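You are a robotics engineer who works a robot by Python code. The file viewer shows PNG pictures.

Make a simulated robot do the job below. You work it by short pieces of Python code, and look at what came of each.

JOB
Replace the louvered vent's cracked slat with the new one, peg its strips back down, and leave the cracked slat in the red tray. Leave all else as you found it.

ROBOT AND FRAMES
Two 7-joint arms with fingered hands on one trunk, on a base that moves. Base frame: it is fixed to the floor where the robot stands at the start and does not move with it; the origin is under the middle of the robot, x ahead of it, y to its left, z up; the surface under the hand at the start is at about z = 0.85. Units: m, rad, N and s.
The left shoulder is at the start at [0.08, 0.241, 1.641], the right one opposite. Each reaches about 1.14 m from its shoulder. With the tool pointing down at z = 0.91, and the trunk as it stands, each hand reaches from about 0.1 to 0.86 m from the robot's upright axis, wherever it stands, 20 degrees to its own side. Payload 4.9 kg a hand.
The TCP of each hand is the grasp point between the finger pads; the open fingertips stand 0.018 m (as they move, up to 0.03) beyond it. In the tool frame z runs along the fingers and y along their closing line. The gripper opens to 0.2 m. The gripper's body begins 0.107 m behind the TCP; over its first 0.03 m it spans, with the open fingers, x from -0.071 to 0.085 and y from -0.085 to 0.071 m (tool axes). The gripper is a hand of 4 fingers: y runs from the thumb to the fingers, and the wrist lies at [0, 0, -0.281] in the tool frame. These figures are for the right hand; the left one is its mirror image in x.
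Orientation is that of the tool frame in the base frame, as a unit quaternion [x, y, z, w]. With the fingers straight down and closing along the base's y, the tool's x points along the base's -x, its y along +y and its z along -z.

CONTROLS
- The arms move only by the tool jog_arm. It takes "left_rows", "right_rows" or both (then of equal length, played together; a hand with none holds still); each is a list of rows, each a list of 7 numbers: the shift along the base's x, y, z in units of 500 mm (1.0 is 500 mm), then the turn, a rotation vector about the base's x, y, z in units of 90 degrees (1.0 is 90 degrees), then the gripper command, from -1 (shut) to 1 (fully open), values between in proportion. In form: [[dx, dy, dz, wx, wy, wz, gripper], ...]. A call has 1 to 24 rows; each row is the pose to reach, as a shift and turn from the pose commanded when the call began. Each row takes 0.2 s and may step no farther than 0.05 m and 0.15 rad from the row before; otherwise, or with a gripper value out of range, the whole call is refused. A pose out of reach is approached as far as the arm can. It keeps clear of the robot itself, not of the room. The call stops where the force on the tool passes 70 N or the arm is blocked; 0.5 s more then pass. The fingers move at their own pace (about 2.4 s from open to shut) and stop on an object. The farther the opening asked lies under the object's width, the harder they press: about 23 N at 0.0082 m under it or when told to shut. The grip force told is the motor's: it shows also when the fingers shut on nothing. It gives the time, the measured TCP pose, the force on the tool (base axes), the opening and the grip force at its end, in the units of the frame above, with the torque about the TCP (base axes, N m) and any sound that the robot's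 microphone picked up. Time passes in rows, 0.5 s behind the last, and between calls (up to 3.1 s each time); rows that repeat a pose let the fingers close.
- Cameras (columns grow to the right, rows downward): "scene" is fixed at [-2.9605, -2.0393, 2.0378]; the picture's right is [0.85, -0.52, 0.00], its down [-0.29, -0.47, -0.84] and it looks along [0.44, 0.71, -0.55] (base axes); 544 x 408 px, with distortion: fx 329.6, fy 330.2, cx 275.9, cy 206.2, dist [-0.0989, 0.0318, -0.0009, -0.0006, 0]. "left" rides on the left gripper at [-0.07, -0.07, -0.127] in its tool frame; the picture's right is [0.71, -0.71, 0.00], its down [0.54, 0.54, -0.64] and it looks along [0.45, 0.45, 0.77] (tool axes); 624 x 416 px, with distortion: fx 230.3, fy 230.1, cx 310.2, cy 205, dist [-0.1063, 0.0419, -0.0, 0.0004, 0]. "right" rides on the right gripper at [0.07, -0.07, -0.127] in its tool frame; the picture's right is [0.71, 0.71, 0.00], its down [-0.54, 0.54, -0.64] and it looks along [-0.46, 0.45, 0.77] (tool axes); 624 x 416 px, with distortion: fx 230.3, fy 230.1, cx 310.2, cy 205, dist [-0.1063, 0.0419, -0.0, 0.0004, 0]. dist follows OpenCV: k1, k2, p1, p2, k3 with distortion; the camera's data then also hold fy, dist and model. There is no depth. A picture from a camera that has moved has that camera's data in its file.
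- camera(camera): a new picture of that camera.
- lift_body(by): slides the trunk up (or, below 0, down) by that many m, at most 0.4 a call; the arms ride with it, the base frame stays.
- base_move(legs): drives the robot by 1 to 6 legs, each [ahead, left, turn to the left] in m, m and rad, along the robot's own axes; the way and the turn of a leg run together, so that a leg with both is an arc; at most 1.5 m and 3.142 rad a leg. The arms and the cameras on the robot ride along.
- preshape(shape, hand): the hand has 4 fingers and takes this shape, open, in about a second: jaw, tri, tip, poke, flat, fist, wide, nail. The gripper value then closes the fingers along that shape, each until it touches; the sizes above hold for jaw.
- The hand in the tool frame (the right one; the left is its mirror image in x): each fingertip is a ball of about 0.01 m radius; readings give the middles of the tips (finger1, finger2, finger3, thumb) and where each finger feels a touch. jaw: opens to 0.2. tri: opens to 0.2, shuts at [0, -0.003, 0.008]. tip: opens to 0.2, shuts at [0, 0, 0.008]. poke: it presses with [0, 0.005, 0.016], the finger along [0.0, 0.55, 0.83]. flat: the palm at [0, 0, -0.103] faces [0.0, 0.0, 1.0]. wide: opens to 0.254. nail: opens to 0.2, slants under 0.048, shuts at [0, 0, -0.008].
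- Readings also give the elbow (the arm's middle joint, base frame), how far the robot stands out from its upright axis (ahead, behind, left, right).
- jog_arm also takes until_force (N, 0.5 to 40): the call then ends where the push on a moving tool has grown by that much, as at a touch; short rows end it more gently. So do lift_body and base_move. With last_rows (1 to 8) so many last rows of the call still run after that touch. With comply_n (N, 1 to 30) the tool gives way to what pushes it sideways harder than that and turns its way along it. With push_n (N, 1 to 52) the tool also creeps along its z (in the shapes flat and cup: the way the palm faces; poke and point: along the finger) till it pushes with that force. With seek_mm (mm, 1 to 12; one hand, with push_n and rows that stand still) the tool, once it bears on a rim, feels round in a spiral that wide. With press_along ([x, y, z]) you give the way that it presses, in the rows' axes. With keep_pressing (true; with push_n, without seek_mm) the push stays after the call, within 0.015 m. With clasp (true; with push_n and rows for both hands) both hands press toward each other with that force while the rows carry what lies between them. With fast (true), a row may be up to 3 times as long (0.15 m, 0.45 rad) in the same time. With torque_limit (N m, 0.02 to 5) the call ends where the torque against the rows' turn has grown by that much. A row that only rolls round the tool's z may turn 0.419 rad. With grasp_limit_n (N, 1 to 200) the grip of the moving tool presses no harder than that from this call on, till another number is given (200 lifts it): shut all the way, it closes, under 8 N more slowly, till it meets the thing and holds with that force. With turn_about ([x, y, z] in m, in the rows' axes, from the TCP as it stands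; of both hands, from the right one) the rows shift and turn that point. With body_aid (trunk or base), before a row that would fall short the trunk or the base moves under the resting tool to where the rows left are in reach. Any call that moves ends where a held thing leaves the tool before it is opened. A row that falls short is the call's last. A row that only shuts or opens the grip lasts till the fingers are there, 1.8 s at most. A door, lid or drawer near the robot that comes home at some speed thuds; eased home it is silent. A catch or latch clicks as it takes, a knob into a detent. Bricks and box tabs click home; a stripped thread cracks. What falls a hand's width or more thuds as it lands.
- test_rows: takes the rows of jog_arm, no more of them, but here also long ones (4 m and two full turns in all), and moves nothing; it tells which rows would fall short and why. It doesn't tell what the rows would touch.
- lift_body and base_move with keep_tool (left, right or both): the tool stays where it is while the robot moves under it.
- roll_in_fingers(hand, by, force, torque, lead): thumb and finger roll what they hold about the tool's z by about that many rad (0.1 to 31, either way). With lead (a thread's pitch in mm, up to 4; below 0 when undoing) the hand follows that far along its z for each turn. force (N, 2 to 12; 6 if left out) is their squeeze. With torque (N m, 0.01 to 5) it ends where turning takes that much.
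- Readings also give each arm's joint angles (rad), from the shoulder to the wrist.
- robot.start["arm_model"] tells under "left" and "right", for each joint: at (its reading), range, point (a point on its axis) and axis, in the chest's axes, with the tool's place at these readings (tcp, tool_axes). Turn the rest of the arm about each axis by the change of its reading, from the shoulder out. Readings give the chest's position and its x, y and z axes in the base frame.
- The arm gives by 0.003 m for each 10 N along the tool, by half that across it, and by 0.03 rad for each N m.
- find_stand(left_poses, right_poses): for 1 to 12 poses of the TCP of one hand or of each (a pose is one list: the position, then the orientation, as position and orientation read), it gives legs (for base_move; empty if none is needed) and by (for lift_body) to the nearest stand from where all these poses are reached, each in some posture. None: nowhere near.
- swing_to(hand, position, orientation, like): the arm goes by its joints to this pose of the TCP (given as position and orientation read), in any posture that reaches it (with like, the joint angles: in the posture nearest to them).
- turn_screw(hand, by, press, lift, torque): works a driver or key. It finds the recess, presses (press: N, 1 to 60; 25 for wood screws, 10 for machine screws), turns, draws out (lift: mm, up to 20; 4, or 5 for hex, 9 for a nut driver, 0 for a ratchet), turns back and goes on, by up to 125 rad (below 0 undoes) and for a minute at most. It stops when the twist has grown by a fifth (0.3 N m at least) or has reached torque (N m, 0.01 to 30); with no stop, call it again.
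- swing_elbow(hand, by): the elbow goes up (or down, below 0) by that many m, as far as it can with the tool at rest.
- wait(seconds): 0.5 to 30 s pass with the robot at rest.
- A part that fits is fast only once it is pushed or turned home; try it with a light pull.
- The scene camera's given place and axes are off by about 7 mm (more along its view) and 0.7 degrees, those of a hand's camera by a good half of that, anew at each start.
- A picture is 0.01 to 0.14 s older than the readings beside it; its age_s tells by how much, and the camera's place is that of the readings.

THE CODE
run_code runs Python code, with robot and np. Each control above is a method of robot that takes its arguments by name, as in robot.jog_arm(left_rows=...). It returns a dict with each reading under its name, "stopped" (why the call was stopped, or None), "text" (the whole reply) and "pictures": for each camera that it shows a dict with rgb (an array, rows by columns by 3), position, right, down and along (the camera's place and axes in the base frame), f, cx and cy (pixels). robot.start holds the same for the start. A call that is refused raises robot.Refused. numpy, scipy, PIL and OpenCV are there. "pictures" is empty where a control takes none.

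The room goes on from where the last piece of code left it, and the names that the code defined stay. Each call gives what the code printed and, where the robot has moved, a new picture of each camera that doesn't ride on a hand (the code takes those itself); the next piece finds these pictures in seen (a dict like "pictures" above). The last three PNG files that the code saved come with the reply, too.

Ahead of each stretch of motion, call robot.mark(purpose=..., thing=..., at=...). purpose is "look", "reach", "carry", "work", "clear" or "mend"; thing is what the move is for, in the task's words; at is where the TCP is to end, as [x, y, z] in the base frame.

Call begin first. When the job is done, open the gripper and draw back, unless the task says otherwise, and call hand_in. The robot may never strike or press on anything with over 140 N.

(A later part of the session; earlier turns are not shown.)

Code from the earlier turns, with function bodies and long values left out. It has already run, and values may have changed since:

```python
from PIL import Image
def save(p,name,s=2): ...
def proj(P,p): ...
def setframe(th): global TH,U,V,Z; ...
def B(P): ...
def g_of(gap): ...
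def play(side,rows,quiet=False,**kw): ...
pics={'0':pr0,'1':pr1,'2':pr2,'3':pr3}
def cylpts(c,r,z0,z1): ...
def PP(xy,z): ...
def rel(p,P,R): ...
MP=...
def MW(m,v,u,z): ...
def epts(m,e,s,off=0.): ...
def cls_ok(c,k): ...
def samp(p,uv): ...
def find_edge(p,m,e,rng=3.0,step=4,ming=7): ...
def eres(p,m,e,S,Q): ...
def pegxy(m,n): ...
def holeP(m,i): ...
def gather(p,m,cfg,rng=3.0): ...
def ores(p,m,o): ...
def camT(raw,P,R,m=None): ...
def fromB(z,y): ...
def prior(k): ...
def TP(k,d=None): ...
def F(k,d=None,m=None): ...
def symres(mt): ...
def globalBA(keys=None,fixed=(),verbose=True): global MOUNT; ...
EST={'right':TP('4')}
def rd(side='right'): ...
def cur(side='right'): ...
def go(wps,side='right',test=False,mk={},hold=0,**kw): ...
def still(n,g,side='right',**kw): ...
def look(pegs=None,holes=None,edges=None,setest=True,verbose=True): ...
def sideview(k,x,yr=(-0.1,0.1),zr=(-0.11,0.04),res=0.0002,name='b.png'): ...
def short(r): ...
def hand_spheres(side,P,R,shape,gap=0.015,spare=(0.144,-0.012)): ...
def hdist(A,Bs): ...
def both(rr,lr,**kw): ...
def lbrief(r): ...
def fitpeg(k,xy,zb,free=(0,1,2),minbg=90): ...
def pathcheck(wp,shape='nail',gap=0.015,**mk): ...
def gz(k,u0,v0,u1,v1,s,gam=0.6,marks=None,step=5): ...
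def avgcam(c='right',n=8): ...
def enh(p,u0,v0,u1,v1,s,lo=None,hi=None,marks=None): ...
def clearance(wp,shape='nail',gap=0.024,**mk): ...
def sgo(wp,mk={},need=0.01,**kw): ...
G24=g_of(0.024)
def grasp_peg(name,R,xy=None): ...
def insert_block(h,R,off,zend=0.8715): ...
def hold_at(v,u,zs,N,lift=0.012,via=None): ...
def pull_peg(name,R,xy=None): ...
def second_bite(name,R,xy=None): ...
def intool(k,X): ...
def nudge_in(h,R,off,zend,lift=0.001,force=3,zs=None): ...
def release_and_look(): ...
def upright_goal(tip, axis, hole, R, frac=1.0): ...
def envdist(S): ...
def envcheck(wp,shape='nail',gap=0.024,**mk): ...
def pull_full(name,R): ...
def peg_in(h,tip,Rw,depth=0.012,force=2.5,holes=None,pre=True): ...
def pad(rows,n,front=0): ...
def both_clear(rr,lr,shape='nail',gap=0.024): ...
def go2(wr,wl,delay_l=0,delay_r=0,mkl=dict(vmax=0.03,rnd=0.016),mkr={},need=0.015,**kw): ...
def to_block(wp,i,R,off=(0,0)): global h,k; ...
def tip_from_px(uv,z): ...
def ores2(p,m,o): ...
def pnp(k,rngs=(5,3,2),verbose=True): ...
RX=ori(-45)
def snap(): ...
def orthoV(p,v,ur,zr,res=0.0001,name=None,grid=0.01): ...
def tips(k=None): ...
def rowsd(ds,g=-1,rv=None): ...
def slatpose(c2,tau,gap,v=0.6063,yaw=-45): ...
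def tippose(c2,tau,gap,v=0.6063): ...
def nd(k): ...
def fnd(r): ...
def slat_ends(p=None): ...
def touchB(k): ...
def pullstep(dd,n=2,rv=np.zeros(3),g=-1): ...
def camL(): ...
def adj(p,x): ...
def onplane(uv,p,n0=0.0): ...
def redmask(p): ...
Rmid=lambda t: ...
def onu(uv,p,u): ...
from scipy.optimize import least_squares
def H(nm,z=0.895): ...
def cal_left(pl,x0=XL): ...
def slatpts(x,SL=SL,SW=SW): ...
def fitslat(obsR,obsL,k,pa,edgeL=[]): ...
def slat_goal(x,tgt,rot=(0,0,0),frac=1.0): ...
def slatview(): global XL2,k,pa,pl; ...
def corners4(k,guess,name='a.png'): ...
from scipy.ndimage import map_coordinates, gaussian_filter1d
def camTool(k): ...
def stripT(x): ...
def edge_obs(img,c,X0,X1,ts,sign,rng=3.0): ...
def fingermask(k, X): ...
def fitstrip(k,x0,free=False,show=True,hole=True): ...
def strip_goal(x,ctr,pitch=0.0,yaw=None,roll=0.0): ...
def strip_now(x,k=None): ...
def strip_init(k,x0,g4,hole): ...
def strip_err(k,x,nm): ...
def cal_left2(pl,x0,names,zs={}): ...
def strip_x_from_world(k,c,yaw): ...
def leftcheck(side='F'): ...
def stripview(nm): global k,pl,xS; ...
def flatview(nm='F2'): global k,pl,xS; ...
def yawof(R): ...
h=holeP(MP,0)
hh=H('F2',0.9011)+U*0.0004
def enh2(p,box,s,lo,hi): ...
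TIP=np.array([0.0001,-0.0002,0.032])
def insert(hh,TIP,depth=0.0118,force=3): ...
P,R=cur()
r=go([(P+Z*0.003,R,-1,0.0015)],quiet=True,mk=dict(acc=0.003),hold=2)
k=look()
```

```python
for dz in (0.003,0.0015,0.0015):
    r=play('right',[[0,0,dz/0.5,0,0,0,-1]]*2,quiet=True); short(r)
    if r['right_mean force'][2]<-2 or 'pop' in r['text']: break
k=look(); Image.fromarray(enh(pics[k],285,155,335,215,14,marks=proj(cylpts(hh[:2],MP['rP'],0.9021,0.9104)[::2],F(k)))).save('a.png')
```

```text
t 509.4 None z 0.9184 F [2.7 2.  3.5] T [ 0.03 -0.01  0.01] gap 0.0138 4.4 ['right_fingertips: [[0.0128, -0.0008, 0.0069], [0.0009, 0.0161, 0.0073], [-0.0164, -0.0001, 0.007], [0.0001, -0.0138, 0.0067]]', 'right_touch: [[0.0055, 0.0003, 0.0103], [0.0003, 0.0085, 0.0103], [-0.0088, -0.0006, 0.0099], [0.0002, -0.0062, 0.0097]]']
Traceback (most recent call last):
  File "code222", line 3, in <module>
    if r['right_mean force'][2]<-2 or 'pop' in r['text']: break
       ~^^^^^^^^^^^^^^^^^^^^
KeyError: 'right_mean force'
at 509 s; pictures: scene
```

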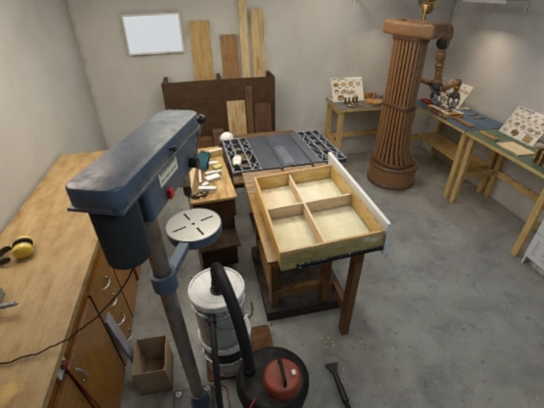

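```python
def Fz(r): return r.get('right_mean force',r['right_ft_force'])[2]
for dz in (0.002,0.0015,0.0015):
    r=play('right',[[0,0,dz/0.5,0,0,0,-1]],quiet=True); short(r)
    if Fz(r)<-2 or 'pop' in r['text']: break
k=look(); Image.fromarray(enh(pics[k],285,155,335,215,14,marks=proj(cylpts(hh[:2],MP['rP'],0.9021,0.9104)[::2],F(k)))).save('a.png')
```

```text
t 510.0 None z 0.919 F [1.9 1.6 0.6] T [ 0.01 -0.02  0.03] gap 0.0137 4.7 ['right_fingertips: [[0.0128, -0.0008, 0.0069], [0.0009, 0.0161, 0.0073], [-0.0164, 0.0004, 0.0071], [-0.0001, -0.0134, 0.0056]]', 'right_touch: [[0.0063, -0.0001, 0.0108], [0.0004, 0.0092, 0.0115], [-0.0089, -0.0004, 0.011], [0.0001, -0.0055, 0.011]]']
t 511.0 stopped in row 1 (right hand): the held thing left the tool; the commanded pose is now the measured one z 0.9225 F [0.6 0.7 1.1] T [ 0.   -0.01 -0.01] gap 0.0138 5.2 ['right_fingertips: [[0.0115, -0.0002, 0.0051], [-0.0003, 0.0135, 0.0063], [-0.013, 0.0, 0.006], [-0.0003, -0.0124, 0.0063]]', 'right_touch: [-, [0.0015, 0.0083, 0.0115], -, -]']
t 511.7 None z 0.9251 F [ 0.9 -0.1 -0.4] T [ 0.01 -0.02  0.01] gap 0.0137 0.1 ['right_fingertips: [[0.0115, -0.0002, 0.0051], [0.0002, 0.0128, 0.006], [-0.013, 0.0, 0.006], [-0.0003, -0.0124, 0.0063]]']
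pic 206 TCP [0.6868 0.3495 0.9249] z-> [ 8.e-04 -1.e-04 -1.e+00] y-> [7.104e-01 7.038e-01 5.000e-04] d [-0.1  0.7 -0.1 -3.2  1.2 -1.8] n 151 sd [0.15 0.17 0.08]
   vs tracked [-0.9 -1.6  5.7] [-0.2  4.4  1. ]
at 512 s; pictures: scene, a.png
```

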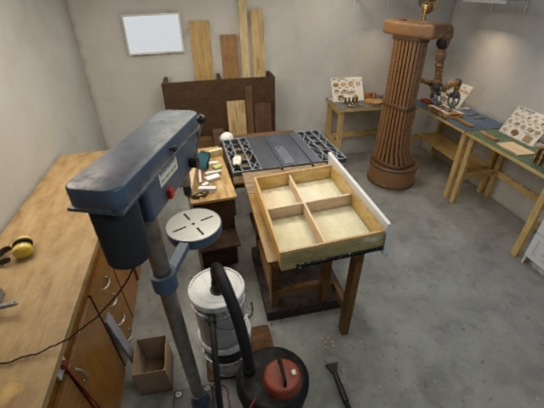

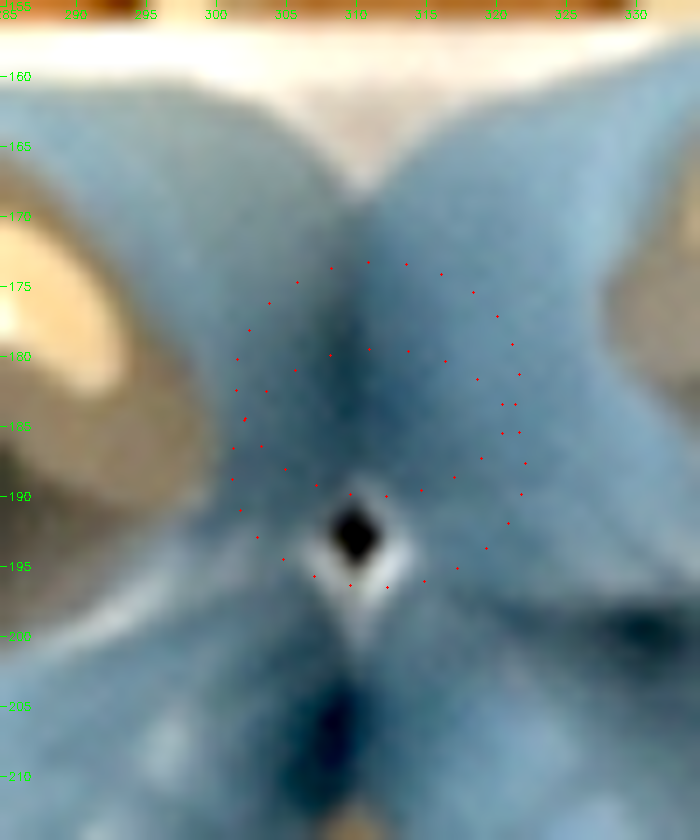

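```python
G27=g_of(0.027)
def to_peg(i,Rw=RX,zh=0.908):
    global h,k
    P,R=cur(); h=holeP(MP,i); d=B(h-P); L=np.hypot(d[0],d[1]); zt=0.945 if L<0.15 else 0.952
    wp=[(PP(P,B(P)[2]+0.012),R,G27,0.015),(PP(P+(h-P)*min(0.3,0.025/L),zt),R,G27,0.03),(PP(h-(h-P)*min(0.3,0.02/L),zt-0.004),Rw,G27,0.04),(PP(h,zh+0.012),Rw,G27,0.02),(PP(h,zh),Rw,G27,0.012)]
    c=clearance(wp,'jaw',0.027,rnd=0.016); e=envcheck(wp,'jaw',0.027,rnd=0.016); print('clear',c,e['card']); assert c>0.015 and e['card']>0.01
    robot.mark(purpose='reach',thing='peg in the peg block',at=PP(h,0.888).tolist())
    r=go(wp,quiet=True,mk=dict(rnd=0.016),grasp_limit_n=200); short(r)
    k=look(holes=[]); save(pics[k],'a.png',2)
    Image.fromarray(enh(pics[k],285,150,335,215,12,marks=proj(cylpts(h[:2],MP['rP'],0.875,0.8835)[::2],F(k)))).save('b.png')
    return r
r=to_peg(1)
```

```text
clear 0.0901 0.08
t 513.8 None z 0.9067 F [0.9 0.1 0.1] T [0.03 0.02 0.  ] gap 0.0264 0.0 ['right_fingertips: [[0.0246, -0.0005, 0.0075], [-0.0005, 0.0236, 0.0089], [-0.0235, -0.0004, 0.0074], [-0.0001, -0.0233, 0.0084]]']
pic 207 TCP [0.7809 0.3556 0.9082] z-> [-1.3e-03  3.0e-04 -1.0e+00] y-> [ 0.7102  0.704  -0.0008] d [-0.1  0.3  0.8 -0.6  2.2 -0.4] n 83 sd [0.11 0.22 0.14]
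   vs tracked [-1.  -0.4  0.2] [ 0.3  1.3 -4.3]
at 514 s; pictures: scene, a.png, b.png
```

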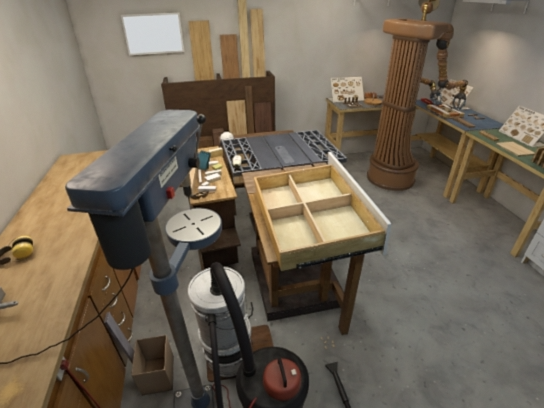

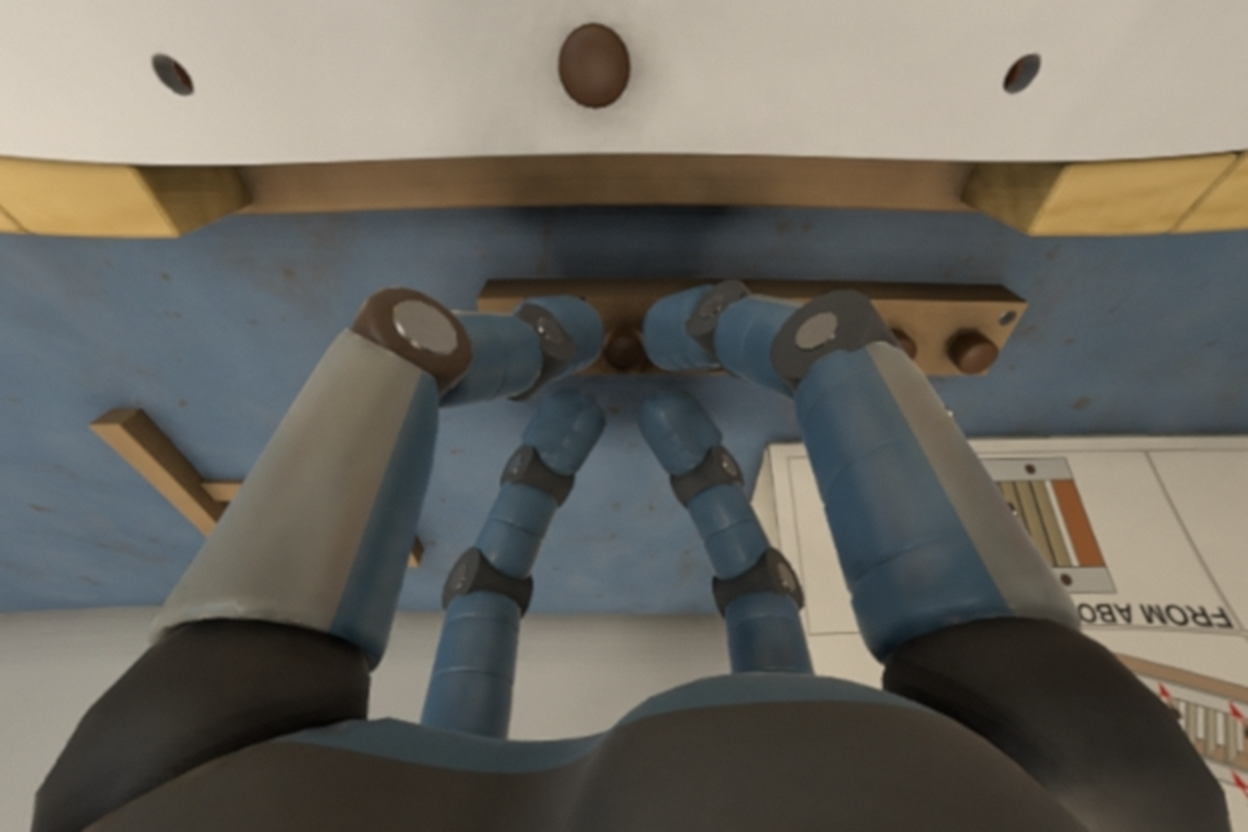

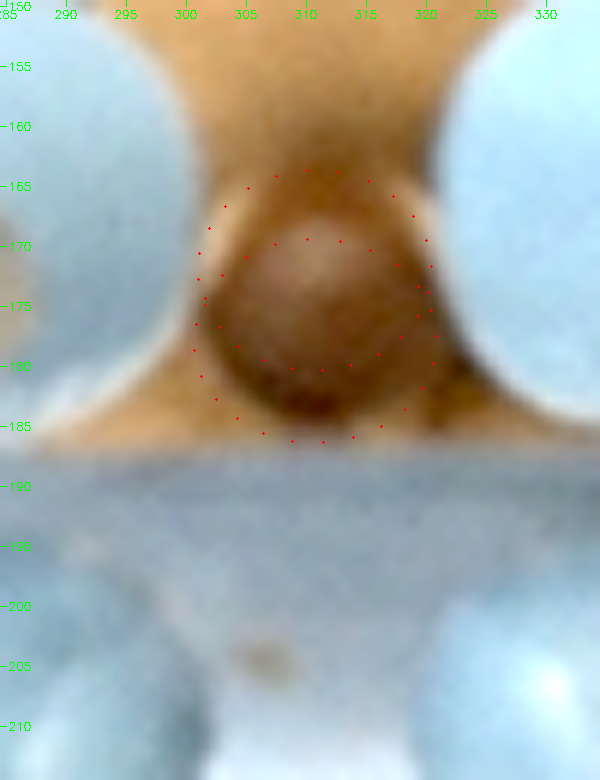

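```python
def hole_meas(k,nm,show=False):
    p=F(k); uv=proj(H(nm,0.9011),p); g=(pics[k]['rgb'].astype(float).mean(2)/255)**2.2
    c=H(nm,0.9011); an=np.linspace(0,2*np.pi,32,endpoint=False)
    for it in range(2):
        pts=[]
        for a in an:
            rs=np.arange(0.0015,0.0062,0.0001); Q=c+rs[:,None]*(V*np.cos(a)+U*np.sin(a)); q=proj(Q,p); pr=map_coordinates(g,q[:,::-1].T,order=1,mode='nearest')
            d=np.gradient(gaussian_filter1d(pr,2)); i=d[2:-2].argmax()+2; pts.append(Q[i])
        pts=np.array(pts); s=least_squares(lambda x:np.linalg.norm(pts[:,:2]-x[:2],axis=1)-x[2],np.r_[c[:2],0.0034],loss='soft_l1',f_scale=0.0002,x_scale=1e-3); c=np.r_[s.x[:2],0.9011]
    print(nm,'strip hole offset',(B(c-H(nm,0.9011))*1000).round(2),'r',round(s.x[2]*1000,2),'rms',round(np.std(s.fun)*1000,2)); return c
HF1=hole_meas(k,'F1'); HF3=hole_meas(k,'F3')
def grip_peg(Rw=RX):
    global k
    r=go([(PP(h,0.896),Rw,G27,0.008),(PP(h,0.8882),Rw,G27,0.004)],quiet=True,mk=dict(acc=0.004,rnd=0.003,wmax=0.3)); short(r)
    k=look(holes=[]); t=intool(k,h); print('block hole in tool',t)
    if np.hypot(t[0],t[1])>1.3 or t[2]>20.2 or t[2]<17.5:
        r=go([(PP(h,0.8883),Rw,G27,0.003)],quiet=True,mk=dict(acc=0.004,wmax=0.3)); short(r)
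    r=still(1,-1,quiet=True,grasp_limit_n=9); short(r)
    k=look(holes=[]); t=intool(k,h); print('block hole in tool',t)
    Image.fromarray(enh(pics[k],295,158,326,212,16)).save('c.png')
    return r,t
r,t=grip_peg()
```

```text
F1 strip hole offset [-0.14 -0.16  0.  ] r 3.75 rms 0.06
F3 strip hole offset [-0.43  1.01  0.  ] r 3.71 rms 0.06
t 515.3 None z 0.888 F [0.7 0.5 0.8] T [-0.03 -0.03 -0.03] gap 0.027 0.0 ['right_fingertips: [[0.023, -0.0007, 0.0076], [-0.0005, 0.0236, 0.0089], [-0.0235, -0.0004, 0.0074], [-0.0001, -0.0233, 0.0084]]', 'right_touch: [-, -, [-0.021, -0.001, 0.0193], [-0.0018, -0.0233, 0.0191]]']
pic 208 TCP [0.7832 0.3568 0.8882] z-> [-0.0028 -0.0011 -1.    ] y-> [ 0.7043  0.7099 -0.0027] d [-0.5  0.4  0.4 -0.5  3.4 -2. ] n 73 sd [0.11 0.21 0.12]
   vs tracked [ 1.4  0.9 -0. ] [-1.1  2.8  4. ]
block hole in tool [ 0.3 -1.6 19. ]
t 516.0 None z 0.8875 F [-0.   0.4 -0.6] T [-0.02 -0.04  0.02] gap 0.0278 0.0 ['right_fingertips: [[0.023, -0.0007, 0.0076], [-0.0005, 0.0236, 0.0089], [-0.0235, -0.0004, 0.0074], [-0.0001, -0.0233, 0.0084]]']
t 517.5 None z 0.8873 F [0.2 0.3 1.1] T [-0.   -0.02  0.  ] gap 0.0126 8.9 ['right_fingertips: [[0.0158, -0.0008, 0.0077], [0.0004, 0.0153, 0.0081], [-0.0153, -0.0007, 0.0075], [-0.0005, -0.0146, 0.007]]', 'right_touch: [[0.0086, -0.0015, 0.0089], [0.0005, 0.0078, 0.0076], [-0.0079, -0.0003, 0.0075], [-0.0004, -0.0073, 0.0082]]']
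pic 209 TCP [0.7816 0.3558 0.8879] z-> [-3.e-03  3.e-04 -1.e+00] y-> [ 0.7041  0.7101 -0.0019] d [ 1.1  0.3 -0.  -0.4  3.1 -1.3] n 81 sd [0.11 0.21 0.12]
   vs tracked [-0.3 -0.1 -0.4] [0.3 3.  4.3]
block hole in tool [-0.2  0.3 18.8]
at 517 s; pictures: scene, c.png
```

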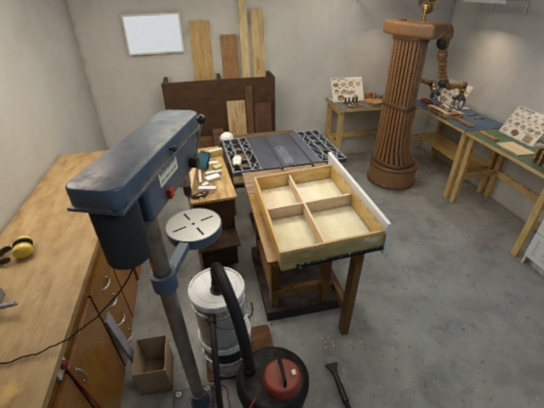

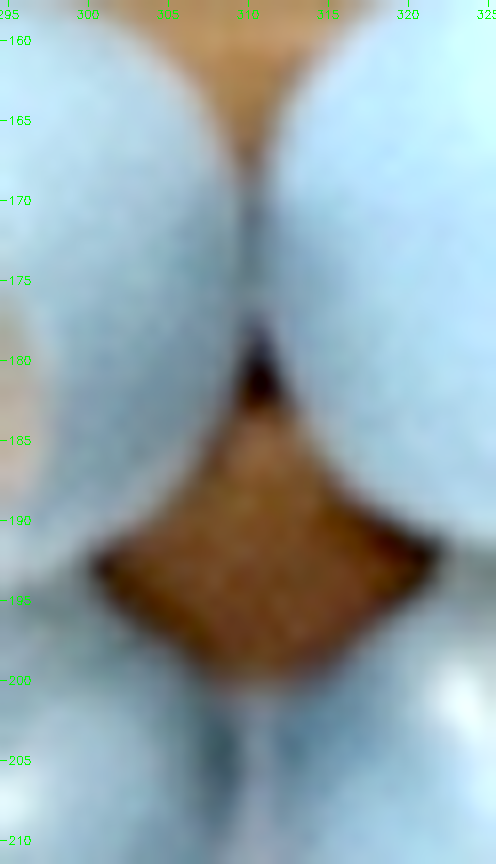

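```python
def carry_peg(nm,t,Rw=RX,off=(0,0),via=None):
    global k,hh,TIP
    P,R=cur(); TIP=np.array([t[0]*0.0006,t[1]*0.0006,0.032]); hh=H(nm,0.9011)+V*off[0]+U*off[1]
    Ph=hh-Rw.apply(TIP)+Z*0.0065; d=Ph-P; d[2]=0; L=np.linalg.norm(d); d/=L; zt=0.949 if L<0.15 else 0.955
    wp=[(P+Z*0.02,R,-1,0.008),(PP(P+d*0.012,zt),R,-1,0.025)]+([(v,Rw,-1,0.04) for v in via] if via else [])+[(PP(Ph-d*0.012,zt+0.002),Rw,-1,0.04),(Ph,Rw,-1,0.008)]
    c=clearance(wp,'jaw',0.012,rnd=0.014); print('clear',c); assert c>0.015
    robot.mark(purpose='carry',thing='peg to its hole in the strip',at=(Ph-Z*0.018).tolist())
    r=go(wp,quiet=True,mk=dict(rnd=0.014,acc=0.012)); short(r)
    k=look(); save(pics[k],'a.png',2); pv=avgcam('right',6); Image.fromarray(enh(pv,295,155,326,212,16,marks=proj(hh,F(k)))).save('b.png'); print('hole in tool',intool(k,hh)); return r
r=carry_peg('F1',t)
```

```text
clear 0.1294
t 520.4 None z 0.9372 F [0.1 0.  0.6] T [ 0.01 -0.04 -0.02] gap 0.0124 9.1 ['right_fingertips: [[0.0143, -0.0003, 0.0079], [0.0004, 0.0153, 0.0081], [-0.0151, 0.0004, 0.0075], [-0.0007, -0.0146, 0.0079]]', 'right_touch: [[0.0084, -0.0012, 0.0077], [-0.0003, 0.0077, 0.0081], [-0.0077, -0.0005, 0.0081], [0.0002, -0.0082, 0.0075]]']
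pic 210 TCP [0.6908 0.2497 0.9388] z-> [ 0.0066  0.0022 -1.    ] y-> [0.7086 0.7055 0.0063] d [-0.2  0.3  0.6 -1.3  1.8 -2.3] n 116 sd [0.24 0.19 0.34]
   vs tracked [ 1.5 -0.  -0.8] [ 2.2 -6.6 -2.2]
hole in tool [ 1.1 -1.1 37.7]
at 520 s; pictures: scene, a.png, b.png
```

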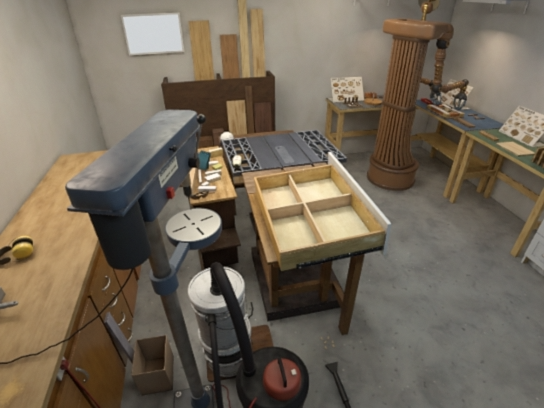

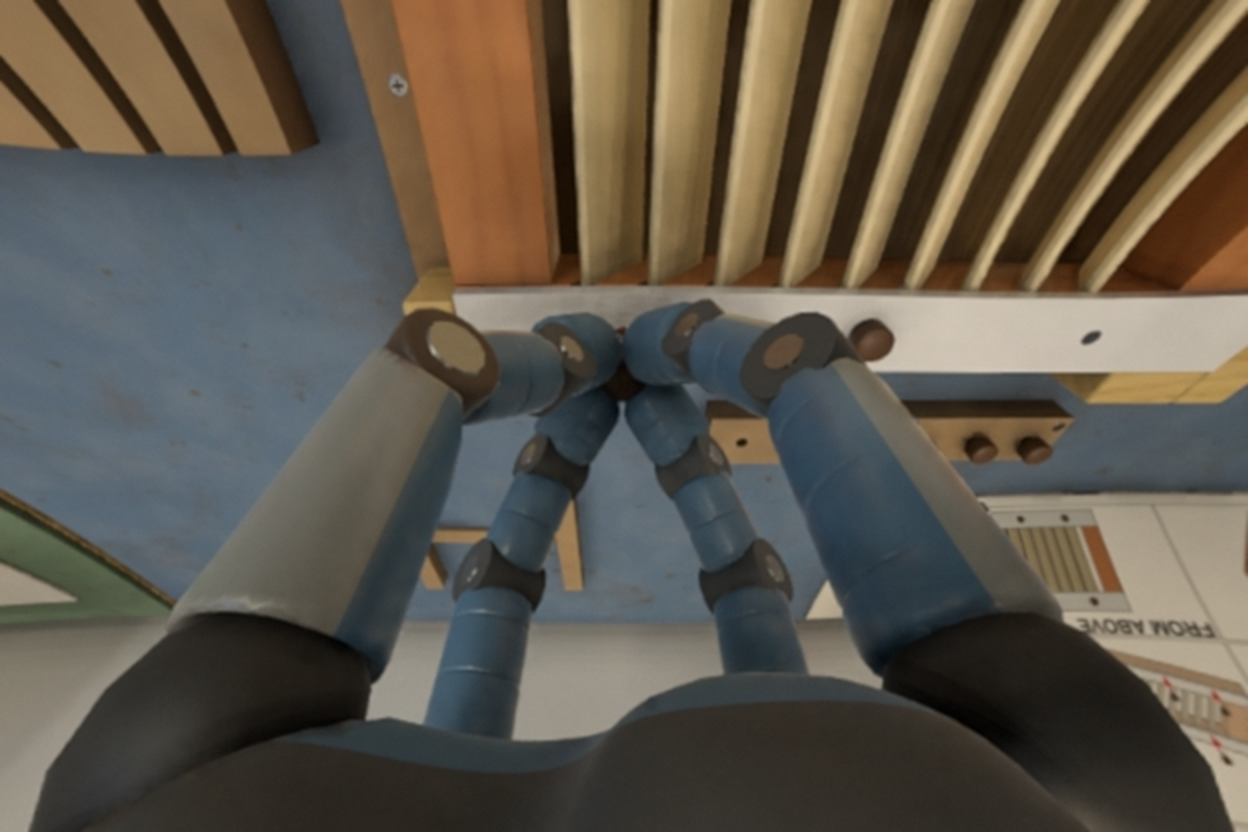

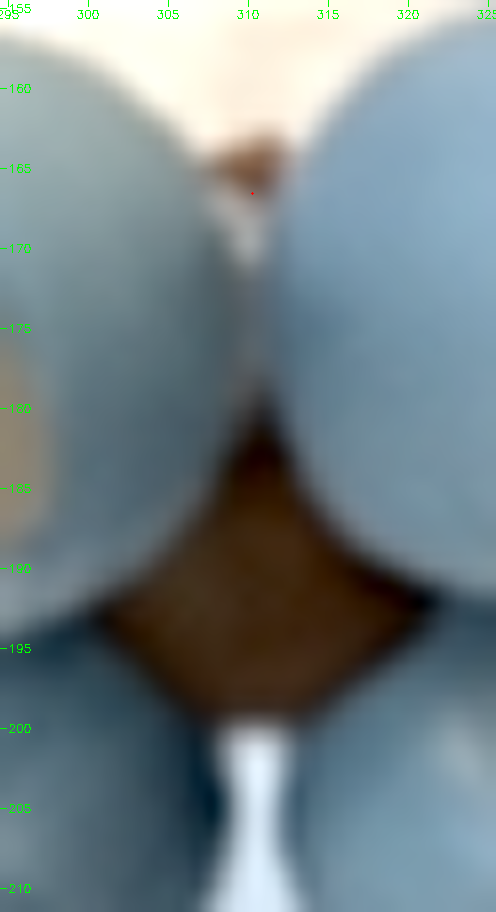

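```python
def press_home(hh):
    global k
    P,R=cur()
    r=still(1,G24,quiet=True,grasp_limit_n=200)
    k=look(verbose=False); Image.fromarray(enh(pics[k],285,155,335,215,12,marks=proj(cylpts(hh[:2],MP['rP'],0.9021,0.9104)[::2],F(k)))).save('c.png')
    P,R=cur()
    robot.mark(purpose='work',thing='peg, pressing it home',at=PP(hh,0.925).tolist())
    r=go([(PP(hh,0.9355),R,G24,0.006)],quiet=True,mk=dict(acc=0.006))
    r=still(1,-1,quiet=True); short(r)
    r=still(6,-1,quiet=True,push_n=25); short(r); print('end force',r['right_ft_force'])
    k=look(); return r
r=insert(hh,TIP,depth=0.0112)
k=look(); t2=intool(k,hh); print(t2)
if t2[2]<23.5 and np.hypot(t2[0],t2[1])<2: r=press_home(hh)
```

```text
tip to hole [-1.7 -0.  -5.7]
t 522.4 stopped in row 8 (right hand): the force on the tool changed by as much as was asked; the commanded pose now lies on the row's line, as far along as the tool got z 0.9309 F [ 0.  -0.1  1.8] T [ 0.03 -0.02 -0.02] gap 0.0124 9.1 ['right_fingertips: [[0.0143, -0.0003, 0.0079], [0.0004, 0.0153, 0.0081], [-0.0151, 0.0004, 0.0075], [0.0004, -0.0153, 0.007]]', 'right_touch: [[0.0076, -0.001, 0.0077], [0.0002, 0.0085, 0.008], [-0.0084, -0.0003, 0.0081], [0.0001, -0.0081, 0.0078]]']
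pic 211 TCP [0.6875 0.2489 0.9317] z-> [ 0.0058  0.0031 -1.    ] y-> [0.7074 0.7067 0.0063] d [ 0.3 -0.1  0.3 -0.8  1.1 -1.6] n 106 sd [0.47 0.24 0.33]
   vs tracked [ 1.1 -1.   0.8] [-1.4  1.4 -1.6]
[-0.8  1.8 30.7]
at 522 s; pictures: scene
```

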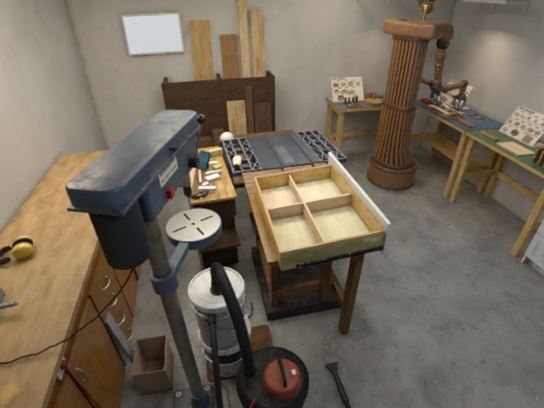

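```python
TIP[2]=0.0312
def centre(hh,TIP,dz=0.002):
    global k
    P,R=cur(); d=hh-(P+R.apply(TIP))
    r=go([(P+d+Z*dz,R,-1,0.002)],quiet=True,mk=dict(acc=0.003)); short(r)
    k=look(); t2=intool(k,hh); print('hole in tool',t2); pv=avgcam('right',6); Image.fromarray(enh(pv,295,155,326,212,16,marks=proj(hh,F(k)))).save('b.png'); return t2
robot.mark(purpose='mend',thing='peg to its hole in the strip',at=(hh+Z*0.033).tolist())
t2=centre(hh,TIP)
```

```text
t 523.3 None z 0.9327 F [ 0.  -0.1 -0.1] T [0.01 0.01 0.03] gap 0.0124 9.0 ['right_fingertips: [[0.0152, -0.0006, 0.0078], [0.0004, 0.0153, 0.0081], [-0.0151, 0.0004, 0.0075], [0.0004, -0.0153, 0.007]]', 'right_touch: [[0.0084, -0.0012, 0.0084], [-0.0004, 0.0079, 0.0081], [-0.0078, -0.0003, 0.008], [0.0, -0.0082, 0.0082]]']
pic 212 TCP [0.6885 0.2497 0.934 ] z-> [ 0.007   0.0028 -1.    ] y-> [0.7075 0.7066 0.0069] d [ 0.1 -0.   0.4 -0.9  0.1 -1.3] n 111 sd [0.47 0.24 0.33]
   vs tracked [-0.6  0.1 -0.3] [-0.3 -1.2 -0.1]
hole in tool [-0.5  0.5 32.9]
at 523 s; pictures: scene, b.png
```

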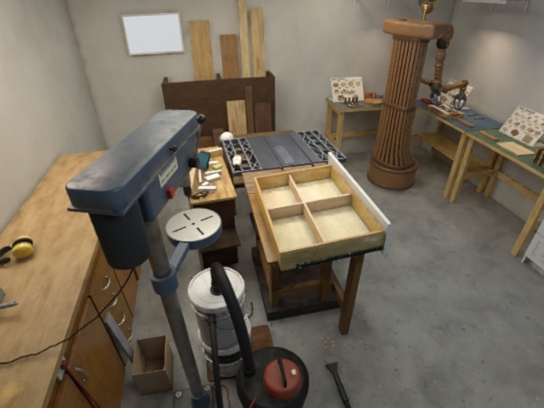

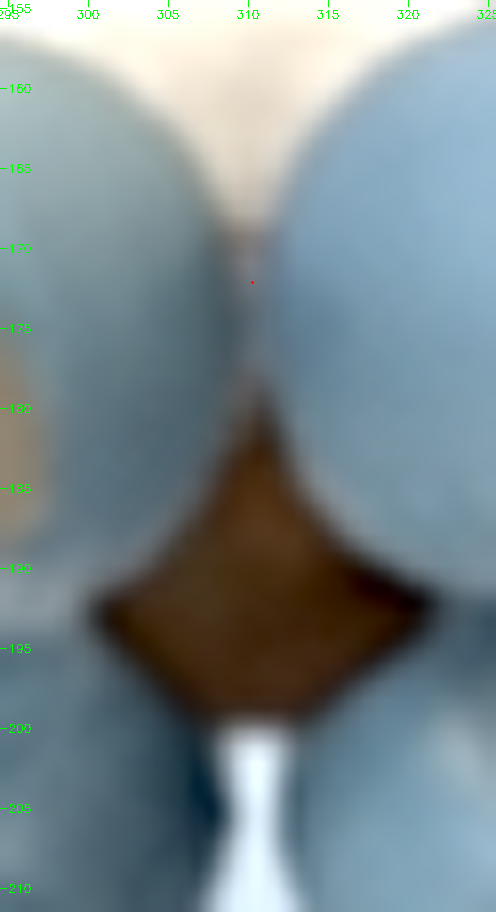

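```python
def insert(hh,TIP,zend=0.9218,force=3):
    P,R=cur(); d=hh-(P+R.apply(TIP)); print('tip to hole',(B(d)*1000).round(1)); T=P+d
    robot.mark(purpose='work',thing='peg into its hole in the strip',at=PP(T,zend).tolist())
    r=go([(T+Z*min(0.0015,P[2]-T[2]),R,-1,0.0015),(T-Z*0.002,R,-1,0.0015),(PP(T,zend),R,-1,0.003)],until_force=force,mk=dict(rnd=0.0006,acc=0.004),quiet=True); short(r); return r
r=insert(hh,TIP)
k=look(); t2=intool(k,hh); print(t2)
if t2[2]<23.5 and np.hypot(t2[0],t2[1])<2: r=press_home(hh)
```

```text
tip to hole [ 0.6 -0.  -1.7]
t 525.0 None z 0.9233 F [-1.5  0.3  0.5] T [0.02 0.01 0.  ] gap 0.0123 8.9 ['right_fingertips: [[0.013, -0.0013, 0.0075], [0.0008, 0.0135, 0.0075], [-0.0139, -0.0002, 0.007], [0.0, -0.0136, 0.0067]]', 'right_touch: [[0.0084, -0.0016, 0.0067], [-0.0002, 0.0086, 0.0071], [-0.0078, -0.0005, 0.007], [0.0003, -0.0075, 0.0068]]']
pic 213 TCP [0.6904 0.2494 0.9237] z-> [ 0.0046  0.0038 -1.    ] y-> [0.7075 0.7067 0.006 ] d [-0.4 -0.   0.1 -1.2  2.4 -1.9] n 108 sd [0.35 0.2  0.35]
   vs tracked [ 1.3 -0.2  1.9] [1.  2.4 0.1]
[ 0.9 -0.5 22.6]
t 528.9 None z 0.9349 F [-0.  -0.1  0.5] T [ 0.   -0.03  0.01] gap 0.0004 5.1 ['right_fingertips: [[0.0109, -0.0001, 0.0087], [-0.0004, 0.0111, 0.0085], [-0.0111, -0.0003, 0.0079], [0.0, -0.0098, 0.0074]]']
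t 530.5 None z 0.9243 F [-1.4  0.1 13.8] T [ 0.    0.05 -0.01] gap 0.0001 4.6 ['right_fingertips: [[0.0109, -0.0001, 0.0087], [-0.0002, 0.0103, 0.009], [-0.0105, -0.0007, 0.009], [0.0002, -0.0109, 0.0089]]', 'right_touch: [[0.006, 0.0002, 0.011], [0.0, 0.0052, 0.0112], [-0.0063, -0.0006, 0.0111], [-0.0002, -0.0054, 0.0113]]', 'heard: snap']
end force [-3.7, 0.8, 23.5]
pic 215 TCP [0.6897 0.2503 0.9258] z-> [ 0.0081  0.0025 -1.    ] y-> [0.7074 0.7068 0.0075] d [-1.   0.6  0.7 -0.7  3.   0.4] n 117 sd [0.18 0.23 0.28]
   vs tracked [-0.3  0.9  1.5] [-1.1  3.   1.2]
at 531 s; pictures: scene, c.png
```

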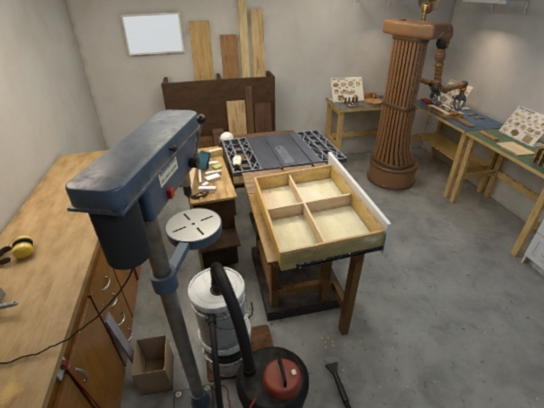

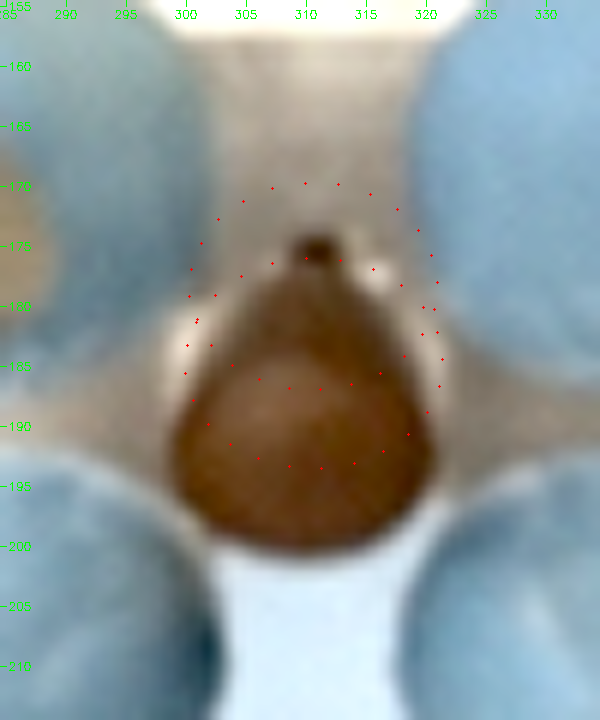

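```python
def after_press(r):
    P,R=cur(); EST['right']=(P-Z*r['right_ft_force'][2]*0.00025,R)
after_press(r)
r=to_peg(2)
```

```text
clear 0.106 0.066
t 532.8 None z 0.9031 F [-0.7 -0.2 -0.4] T [-0.01  0.04 -0.03] gap 0.0269 0.1 ['right_fingertips: [[0.0227, 0.0, 0.0077], [-0.0004, 0.0227, 0.0083], [-0.024, 0.0001, 0.0101], [0.0, -0.0227, 0.0084]]']
pic 216 TCP [0.783  0.3937 0.9021] z-> [ 0.0035 -0.0015 -1.    ] y-> [0.708  0.7062 0.0014] d [ 0.8  0.8 -0.6 -2.4 -0.5 -0.1] n 70 sd [0.28 0.25 0.42]
   vs tracked [ 1.   1.6 -5.9] [-1.5 -3.5 -1.2]
at 533 s; pictures: scene, a.png, b.png
```

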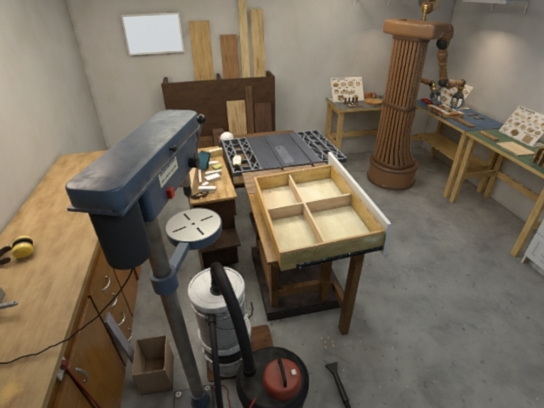

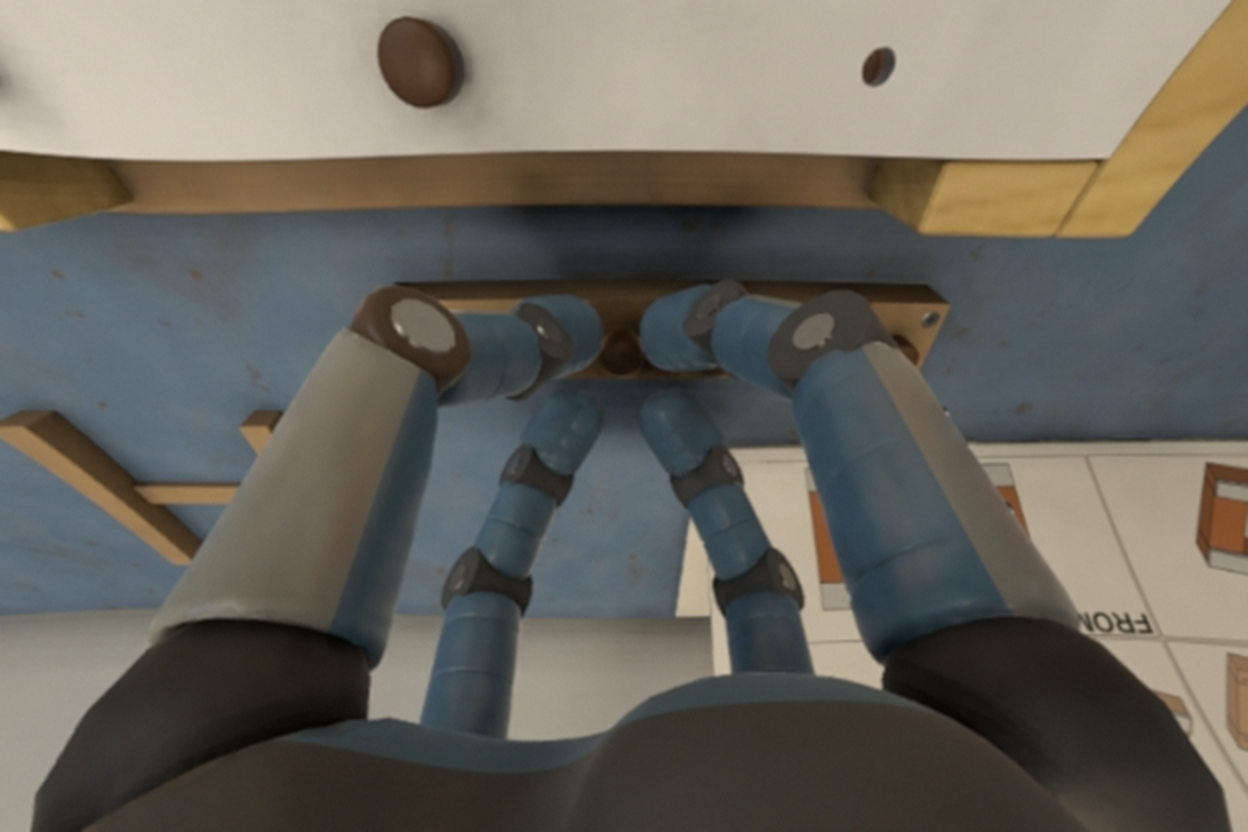

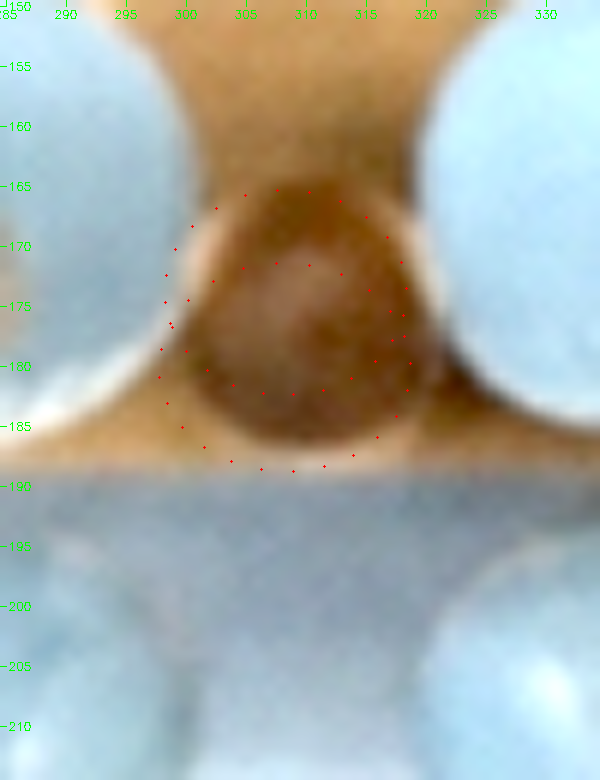

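```python
def after_press(r):
    P,R=cur(); EST['right']=(P-Z*r['right_ft_force'][2]*0.0005,R)
def grip_peg(Rw=RX):
    global k
    r=go([(PP(h,0.895),Rw,G27,0.006),(PP(h,0.8885),Rw,G27,0.004)],quiet=True,mk=dict(acc=0.004,rnd=0.003,wmax=0.3)); short(r)
    k=look(holes=[]); t=intool(k,h); print('block hole in tool',t)
    if np.hypot(t[0],t[1])>1.7 or t[2]>20.4 or t[2]<17.5:
        r=go([(PP(h,0.8883),Rw,G27,0.003)],quiet=True,mk=dict(acc=0.004,wmax=0.3)); short(r)
    r=still(1,-1,quiet=True,grasp_limit_n=9); short(r)
    k=look(holes=[]); t=intool(k,h); print('block hole in tool',t)
    Image.fromarray(enh(pics[k],295,158,326,212,16)).save('c.png')
    T=[l for l in r['text'].split('\n') if l.startswith('right_touch')]
    ok=bool(T) and '-,' not in T[0] and '-]' not in T[0] and 0.009<r['right_finger_gap']<0.016 and r['right_finger_force']>6
    return ok,t
ok,t=grip_peg()
if ok: r=carry_peg('N1',t,off=(0.0003,0))
```

```text
t 534.0 None z 0.889 F [ 0.7 -0.3 -0.1] T [ 0.03 -0.01  0.02] gap 0.0269 0.0 ['right_fingertips: [[0.0227, 0.0, 0.0077], [-0.0004, 0.0227, 0.0083], [-0.024, 0.0001, 0.0101], [0.0, -0.0227, 0.0084]]']
pic 217 TCP [0.7811 0.3916 0.8891] z-> [-0.0044  0.0012 -1.    ] y-> [ 0.7089  0.7053 -0.0023] d [ 1.3  0.6 -0.4 -1.8  0.3 -1.4] n 56 sd [0.31 0.26 0.44]
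   vs tracked [-0.9 -0.4  0.6] [ 1.2  4.4 -2.6]
block hole in tool [-0.4  1.  20. ]
t 535.5 None z 0.8891 F [-0.   0.1  0.3] T [ 0.    0.   -0.01] gap 0.012 9.2 ['right_fingertips: [[0.0151, -0.0008, 0.0079], [0.0, 0.0154, 0.0079], [-0.0141, 0.0001, 0.0084], [-0.0004, -0.0141, 0.0075]]', 'right_touch: [[0.0077, -0.0005, 0.0079], [0.0005, 0.0087, 0.0088], [-0.0085, 0.0007, 0.008], [-0.0002, -0.0069, 0.0092]]']
pic 218 TCP [0.7813 0.3917 0.8891] z-> [-0.0043  0.002  -1.    ] y-> [ 0.7082  0.706  -0.0016] d [ 1.5  0.7 -0.5 -1.9  0.8 -2.6] n 66 sd [0.29 0.26 0.4 ]
   vs tracked [ 0.2  0.1 -0. ] [ 0.9 -0.1  1. ]
block hole in tool [-0.3  0.8 20. ]
clear 0.0995
t 539.2 None z 0.9403 F [ 0.1  0.3 -0.5] T [0.01 0.01 0.01] gap 0.012 8.9 ['right_fingertips: [[0.0147, 0.0005, 0.0078], [0.0, 0.016, 0.0071], [-0.0141, 0.0001, 0.0084], [-0.0004, -0.0141, 0.0075]]', 'right_touch: [[0.0087, -0.0015, 0.0079], [0.0003, 0.0089, 0.0087], [-0.0086, 0.0001, 0.0085], [-0.0004, -0.0073, 0.0088]]']
pic 219 TCP [0.5214 0.2473 0.9409] z-> [-0.0035  0.0043 -1.    ] y-> [7.075e-01 7.067e-01 6.000e-04] d [-0.2  0.3  0.6  1.5  2.7  0.3] n 52 sd [0.55 0.35 0.27]
   vs tracked [-1.5 -2.9  1.3] [ 4.3  3.5 -0.5]
hole in tool [ 0.6  3.5 39.8]
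at 539 s; pictures: scene, c.png, a.png, b.png
```

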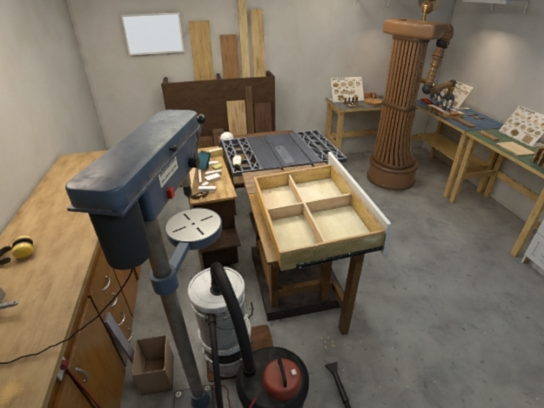

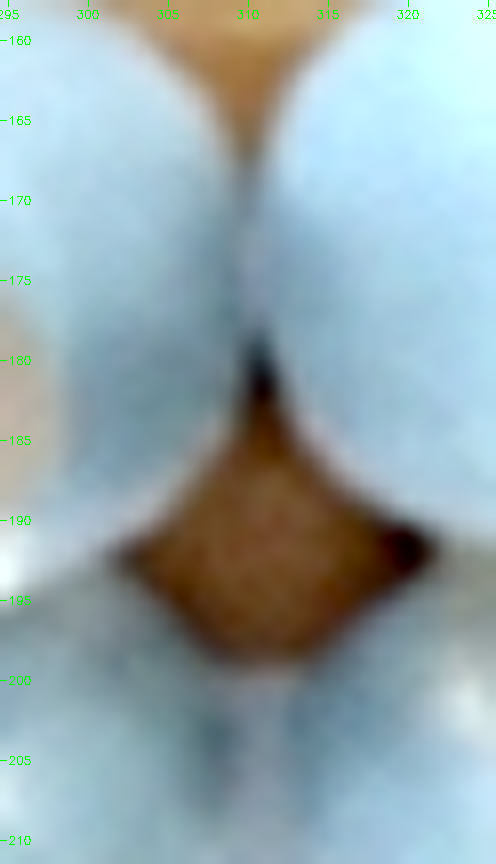

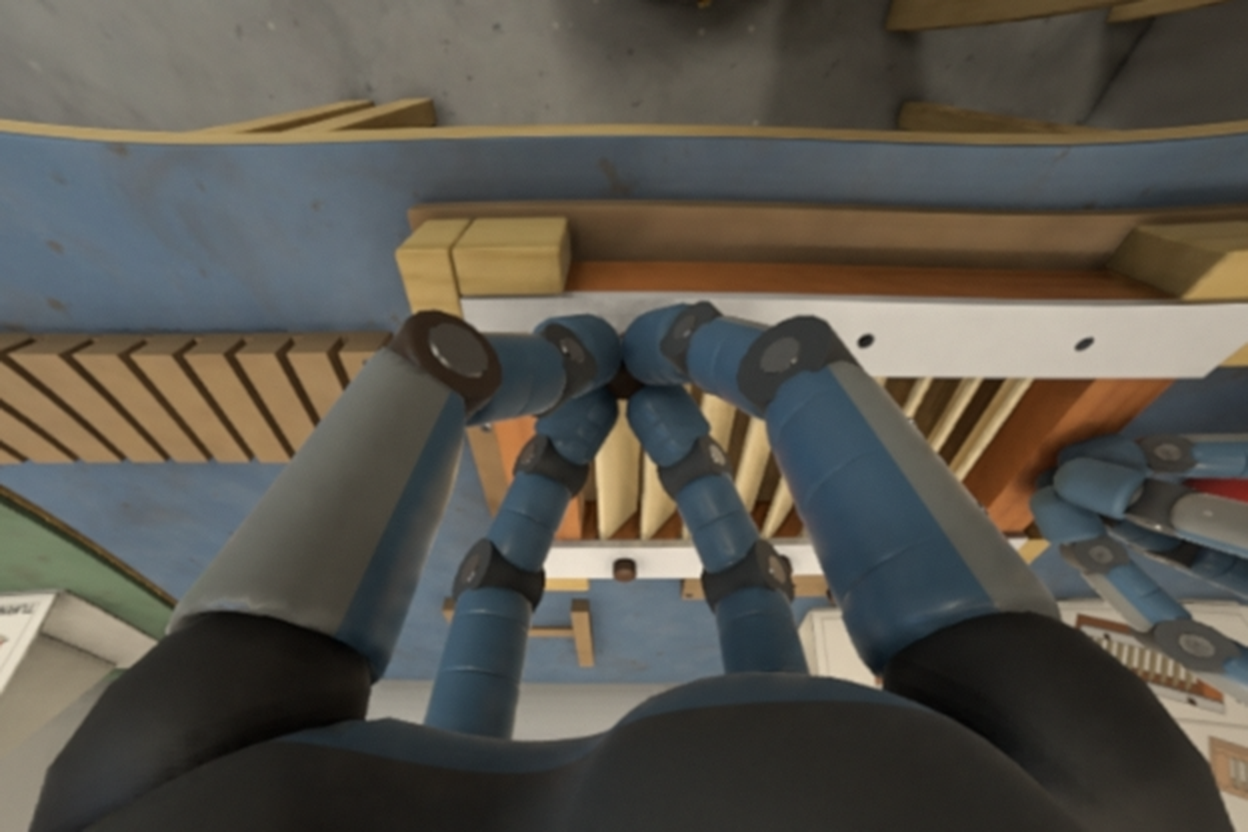

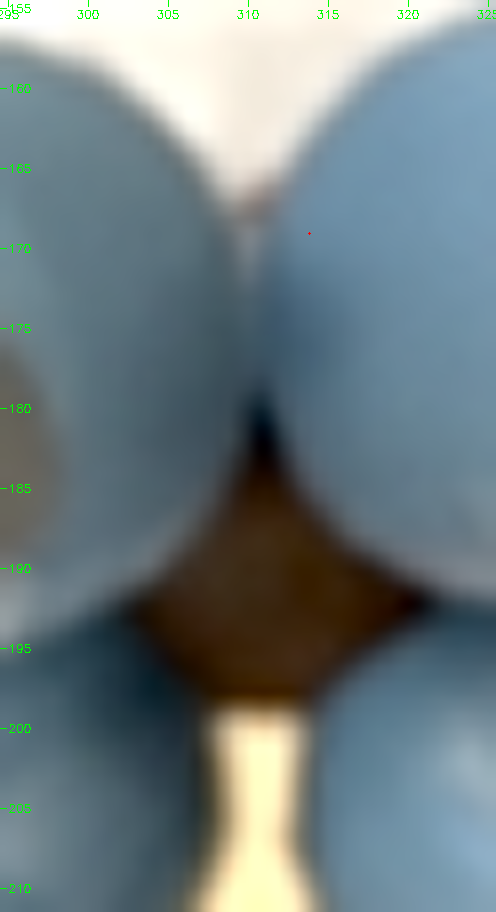

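```python
a=hole_meas(k,'N2'); b=hole_meas(k,'N3'); TIP[2]=0.0323
t2=centre(hh,TIP,dz=0.0028)
a=hole_meas(k,'N2'); b=hole_meas(k,'N3')
```

```text
N2 strip hole offset [ 0.4  -0.25  0.  ] r 3.63 rms 0.14
N3 strip hole offset [0.85 0.05 0.  ] r 3.65 rms 0.24
t 540.1 None z 0.9361 F [-0.6 -0.   0.3] T [ 0.02  0.02 -0.03] gap 0.012 9.1 ['right_fingertips: [[0.0147, 0.0005, 0.0078], [-0.0001, 0.0163, 0.0078], [-0.0141, 0.0001, 0.0084], [0.0001, -0.0145, 0.0068]]', 'right_touch: [[0.0076, -0.0012, 0.0081], [0.0009, 0.0087, 0.0082], [-0.0076, 0.0001, 0.008], [0.0005, -0.007, 0.0086]]']
pic 220 TCP [0.5227 0.2501 0.9363] z-> [-0.0044  0.0025 -1.    ] y-> [ 0.7064  0.7078 -0.0013] d [-0.8  0.2  0.   0.2  3.7  1. ] n 53 sd [0.56 0.35 0.26]
   vs tracked [-0.2  0.   0.1] [-1.8  0.9  1.5]
hole in tool [-0.4  0.7 35.2]
N2 strip hole offset [-0.04 -0.07  0.  ] r 3.67 rms 0.18
N3 strip hole offset [0.09 0.15 0.  ] r 3.63 rms 0.21
at 540 s; pictures: scene, b.png
```

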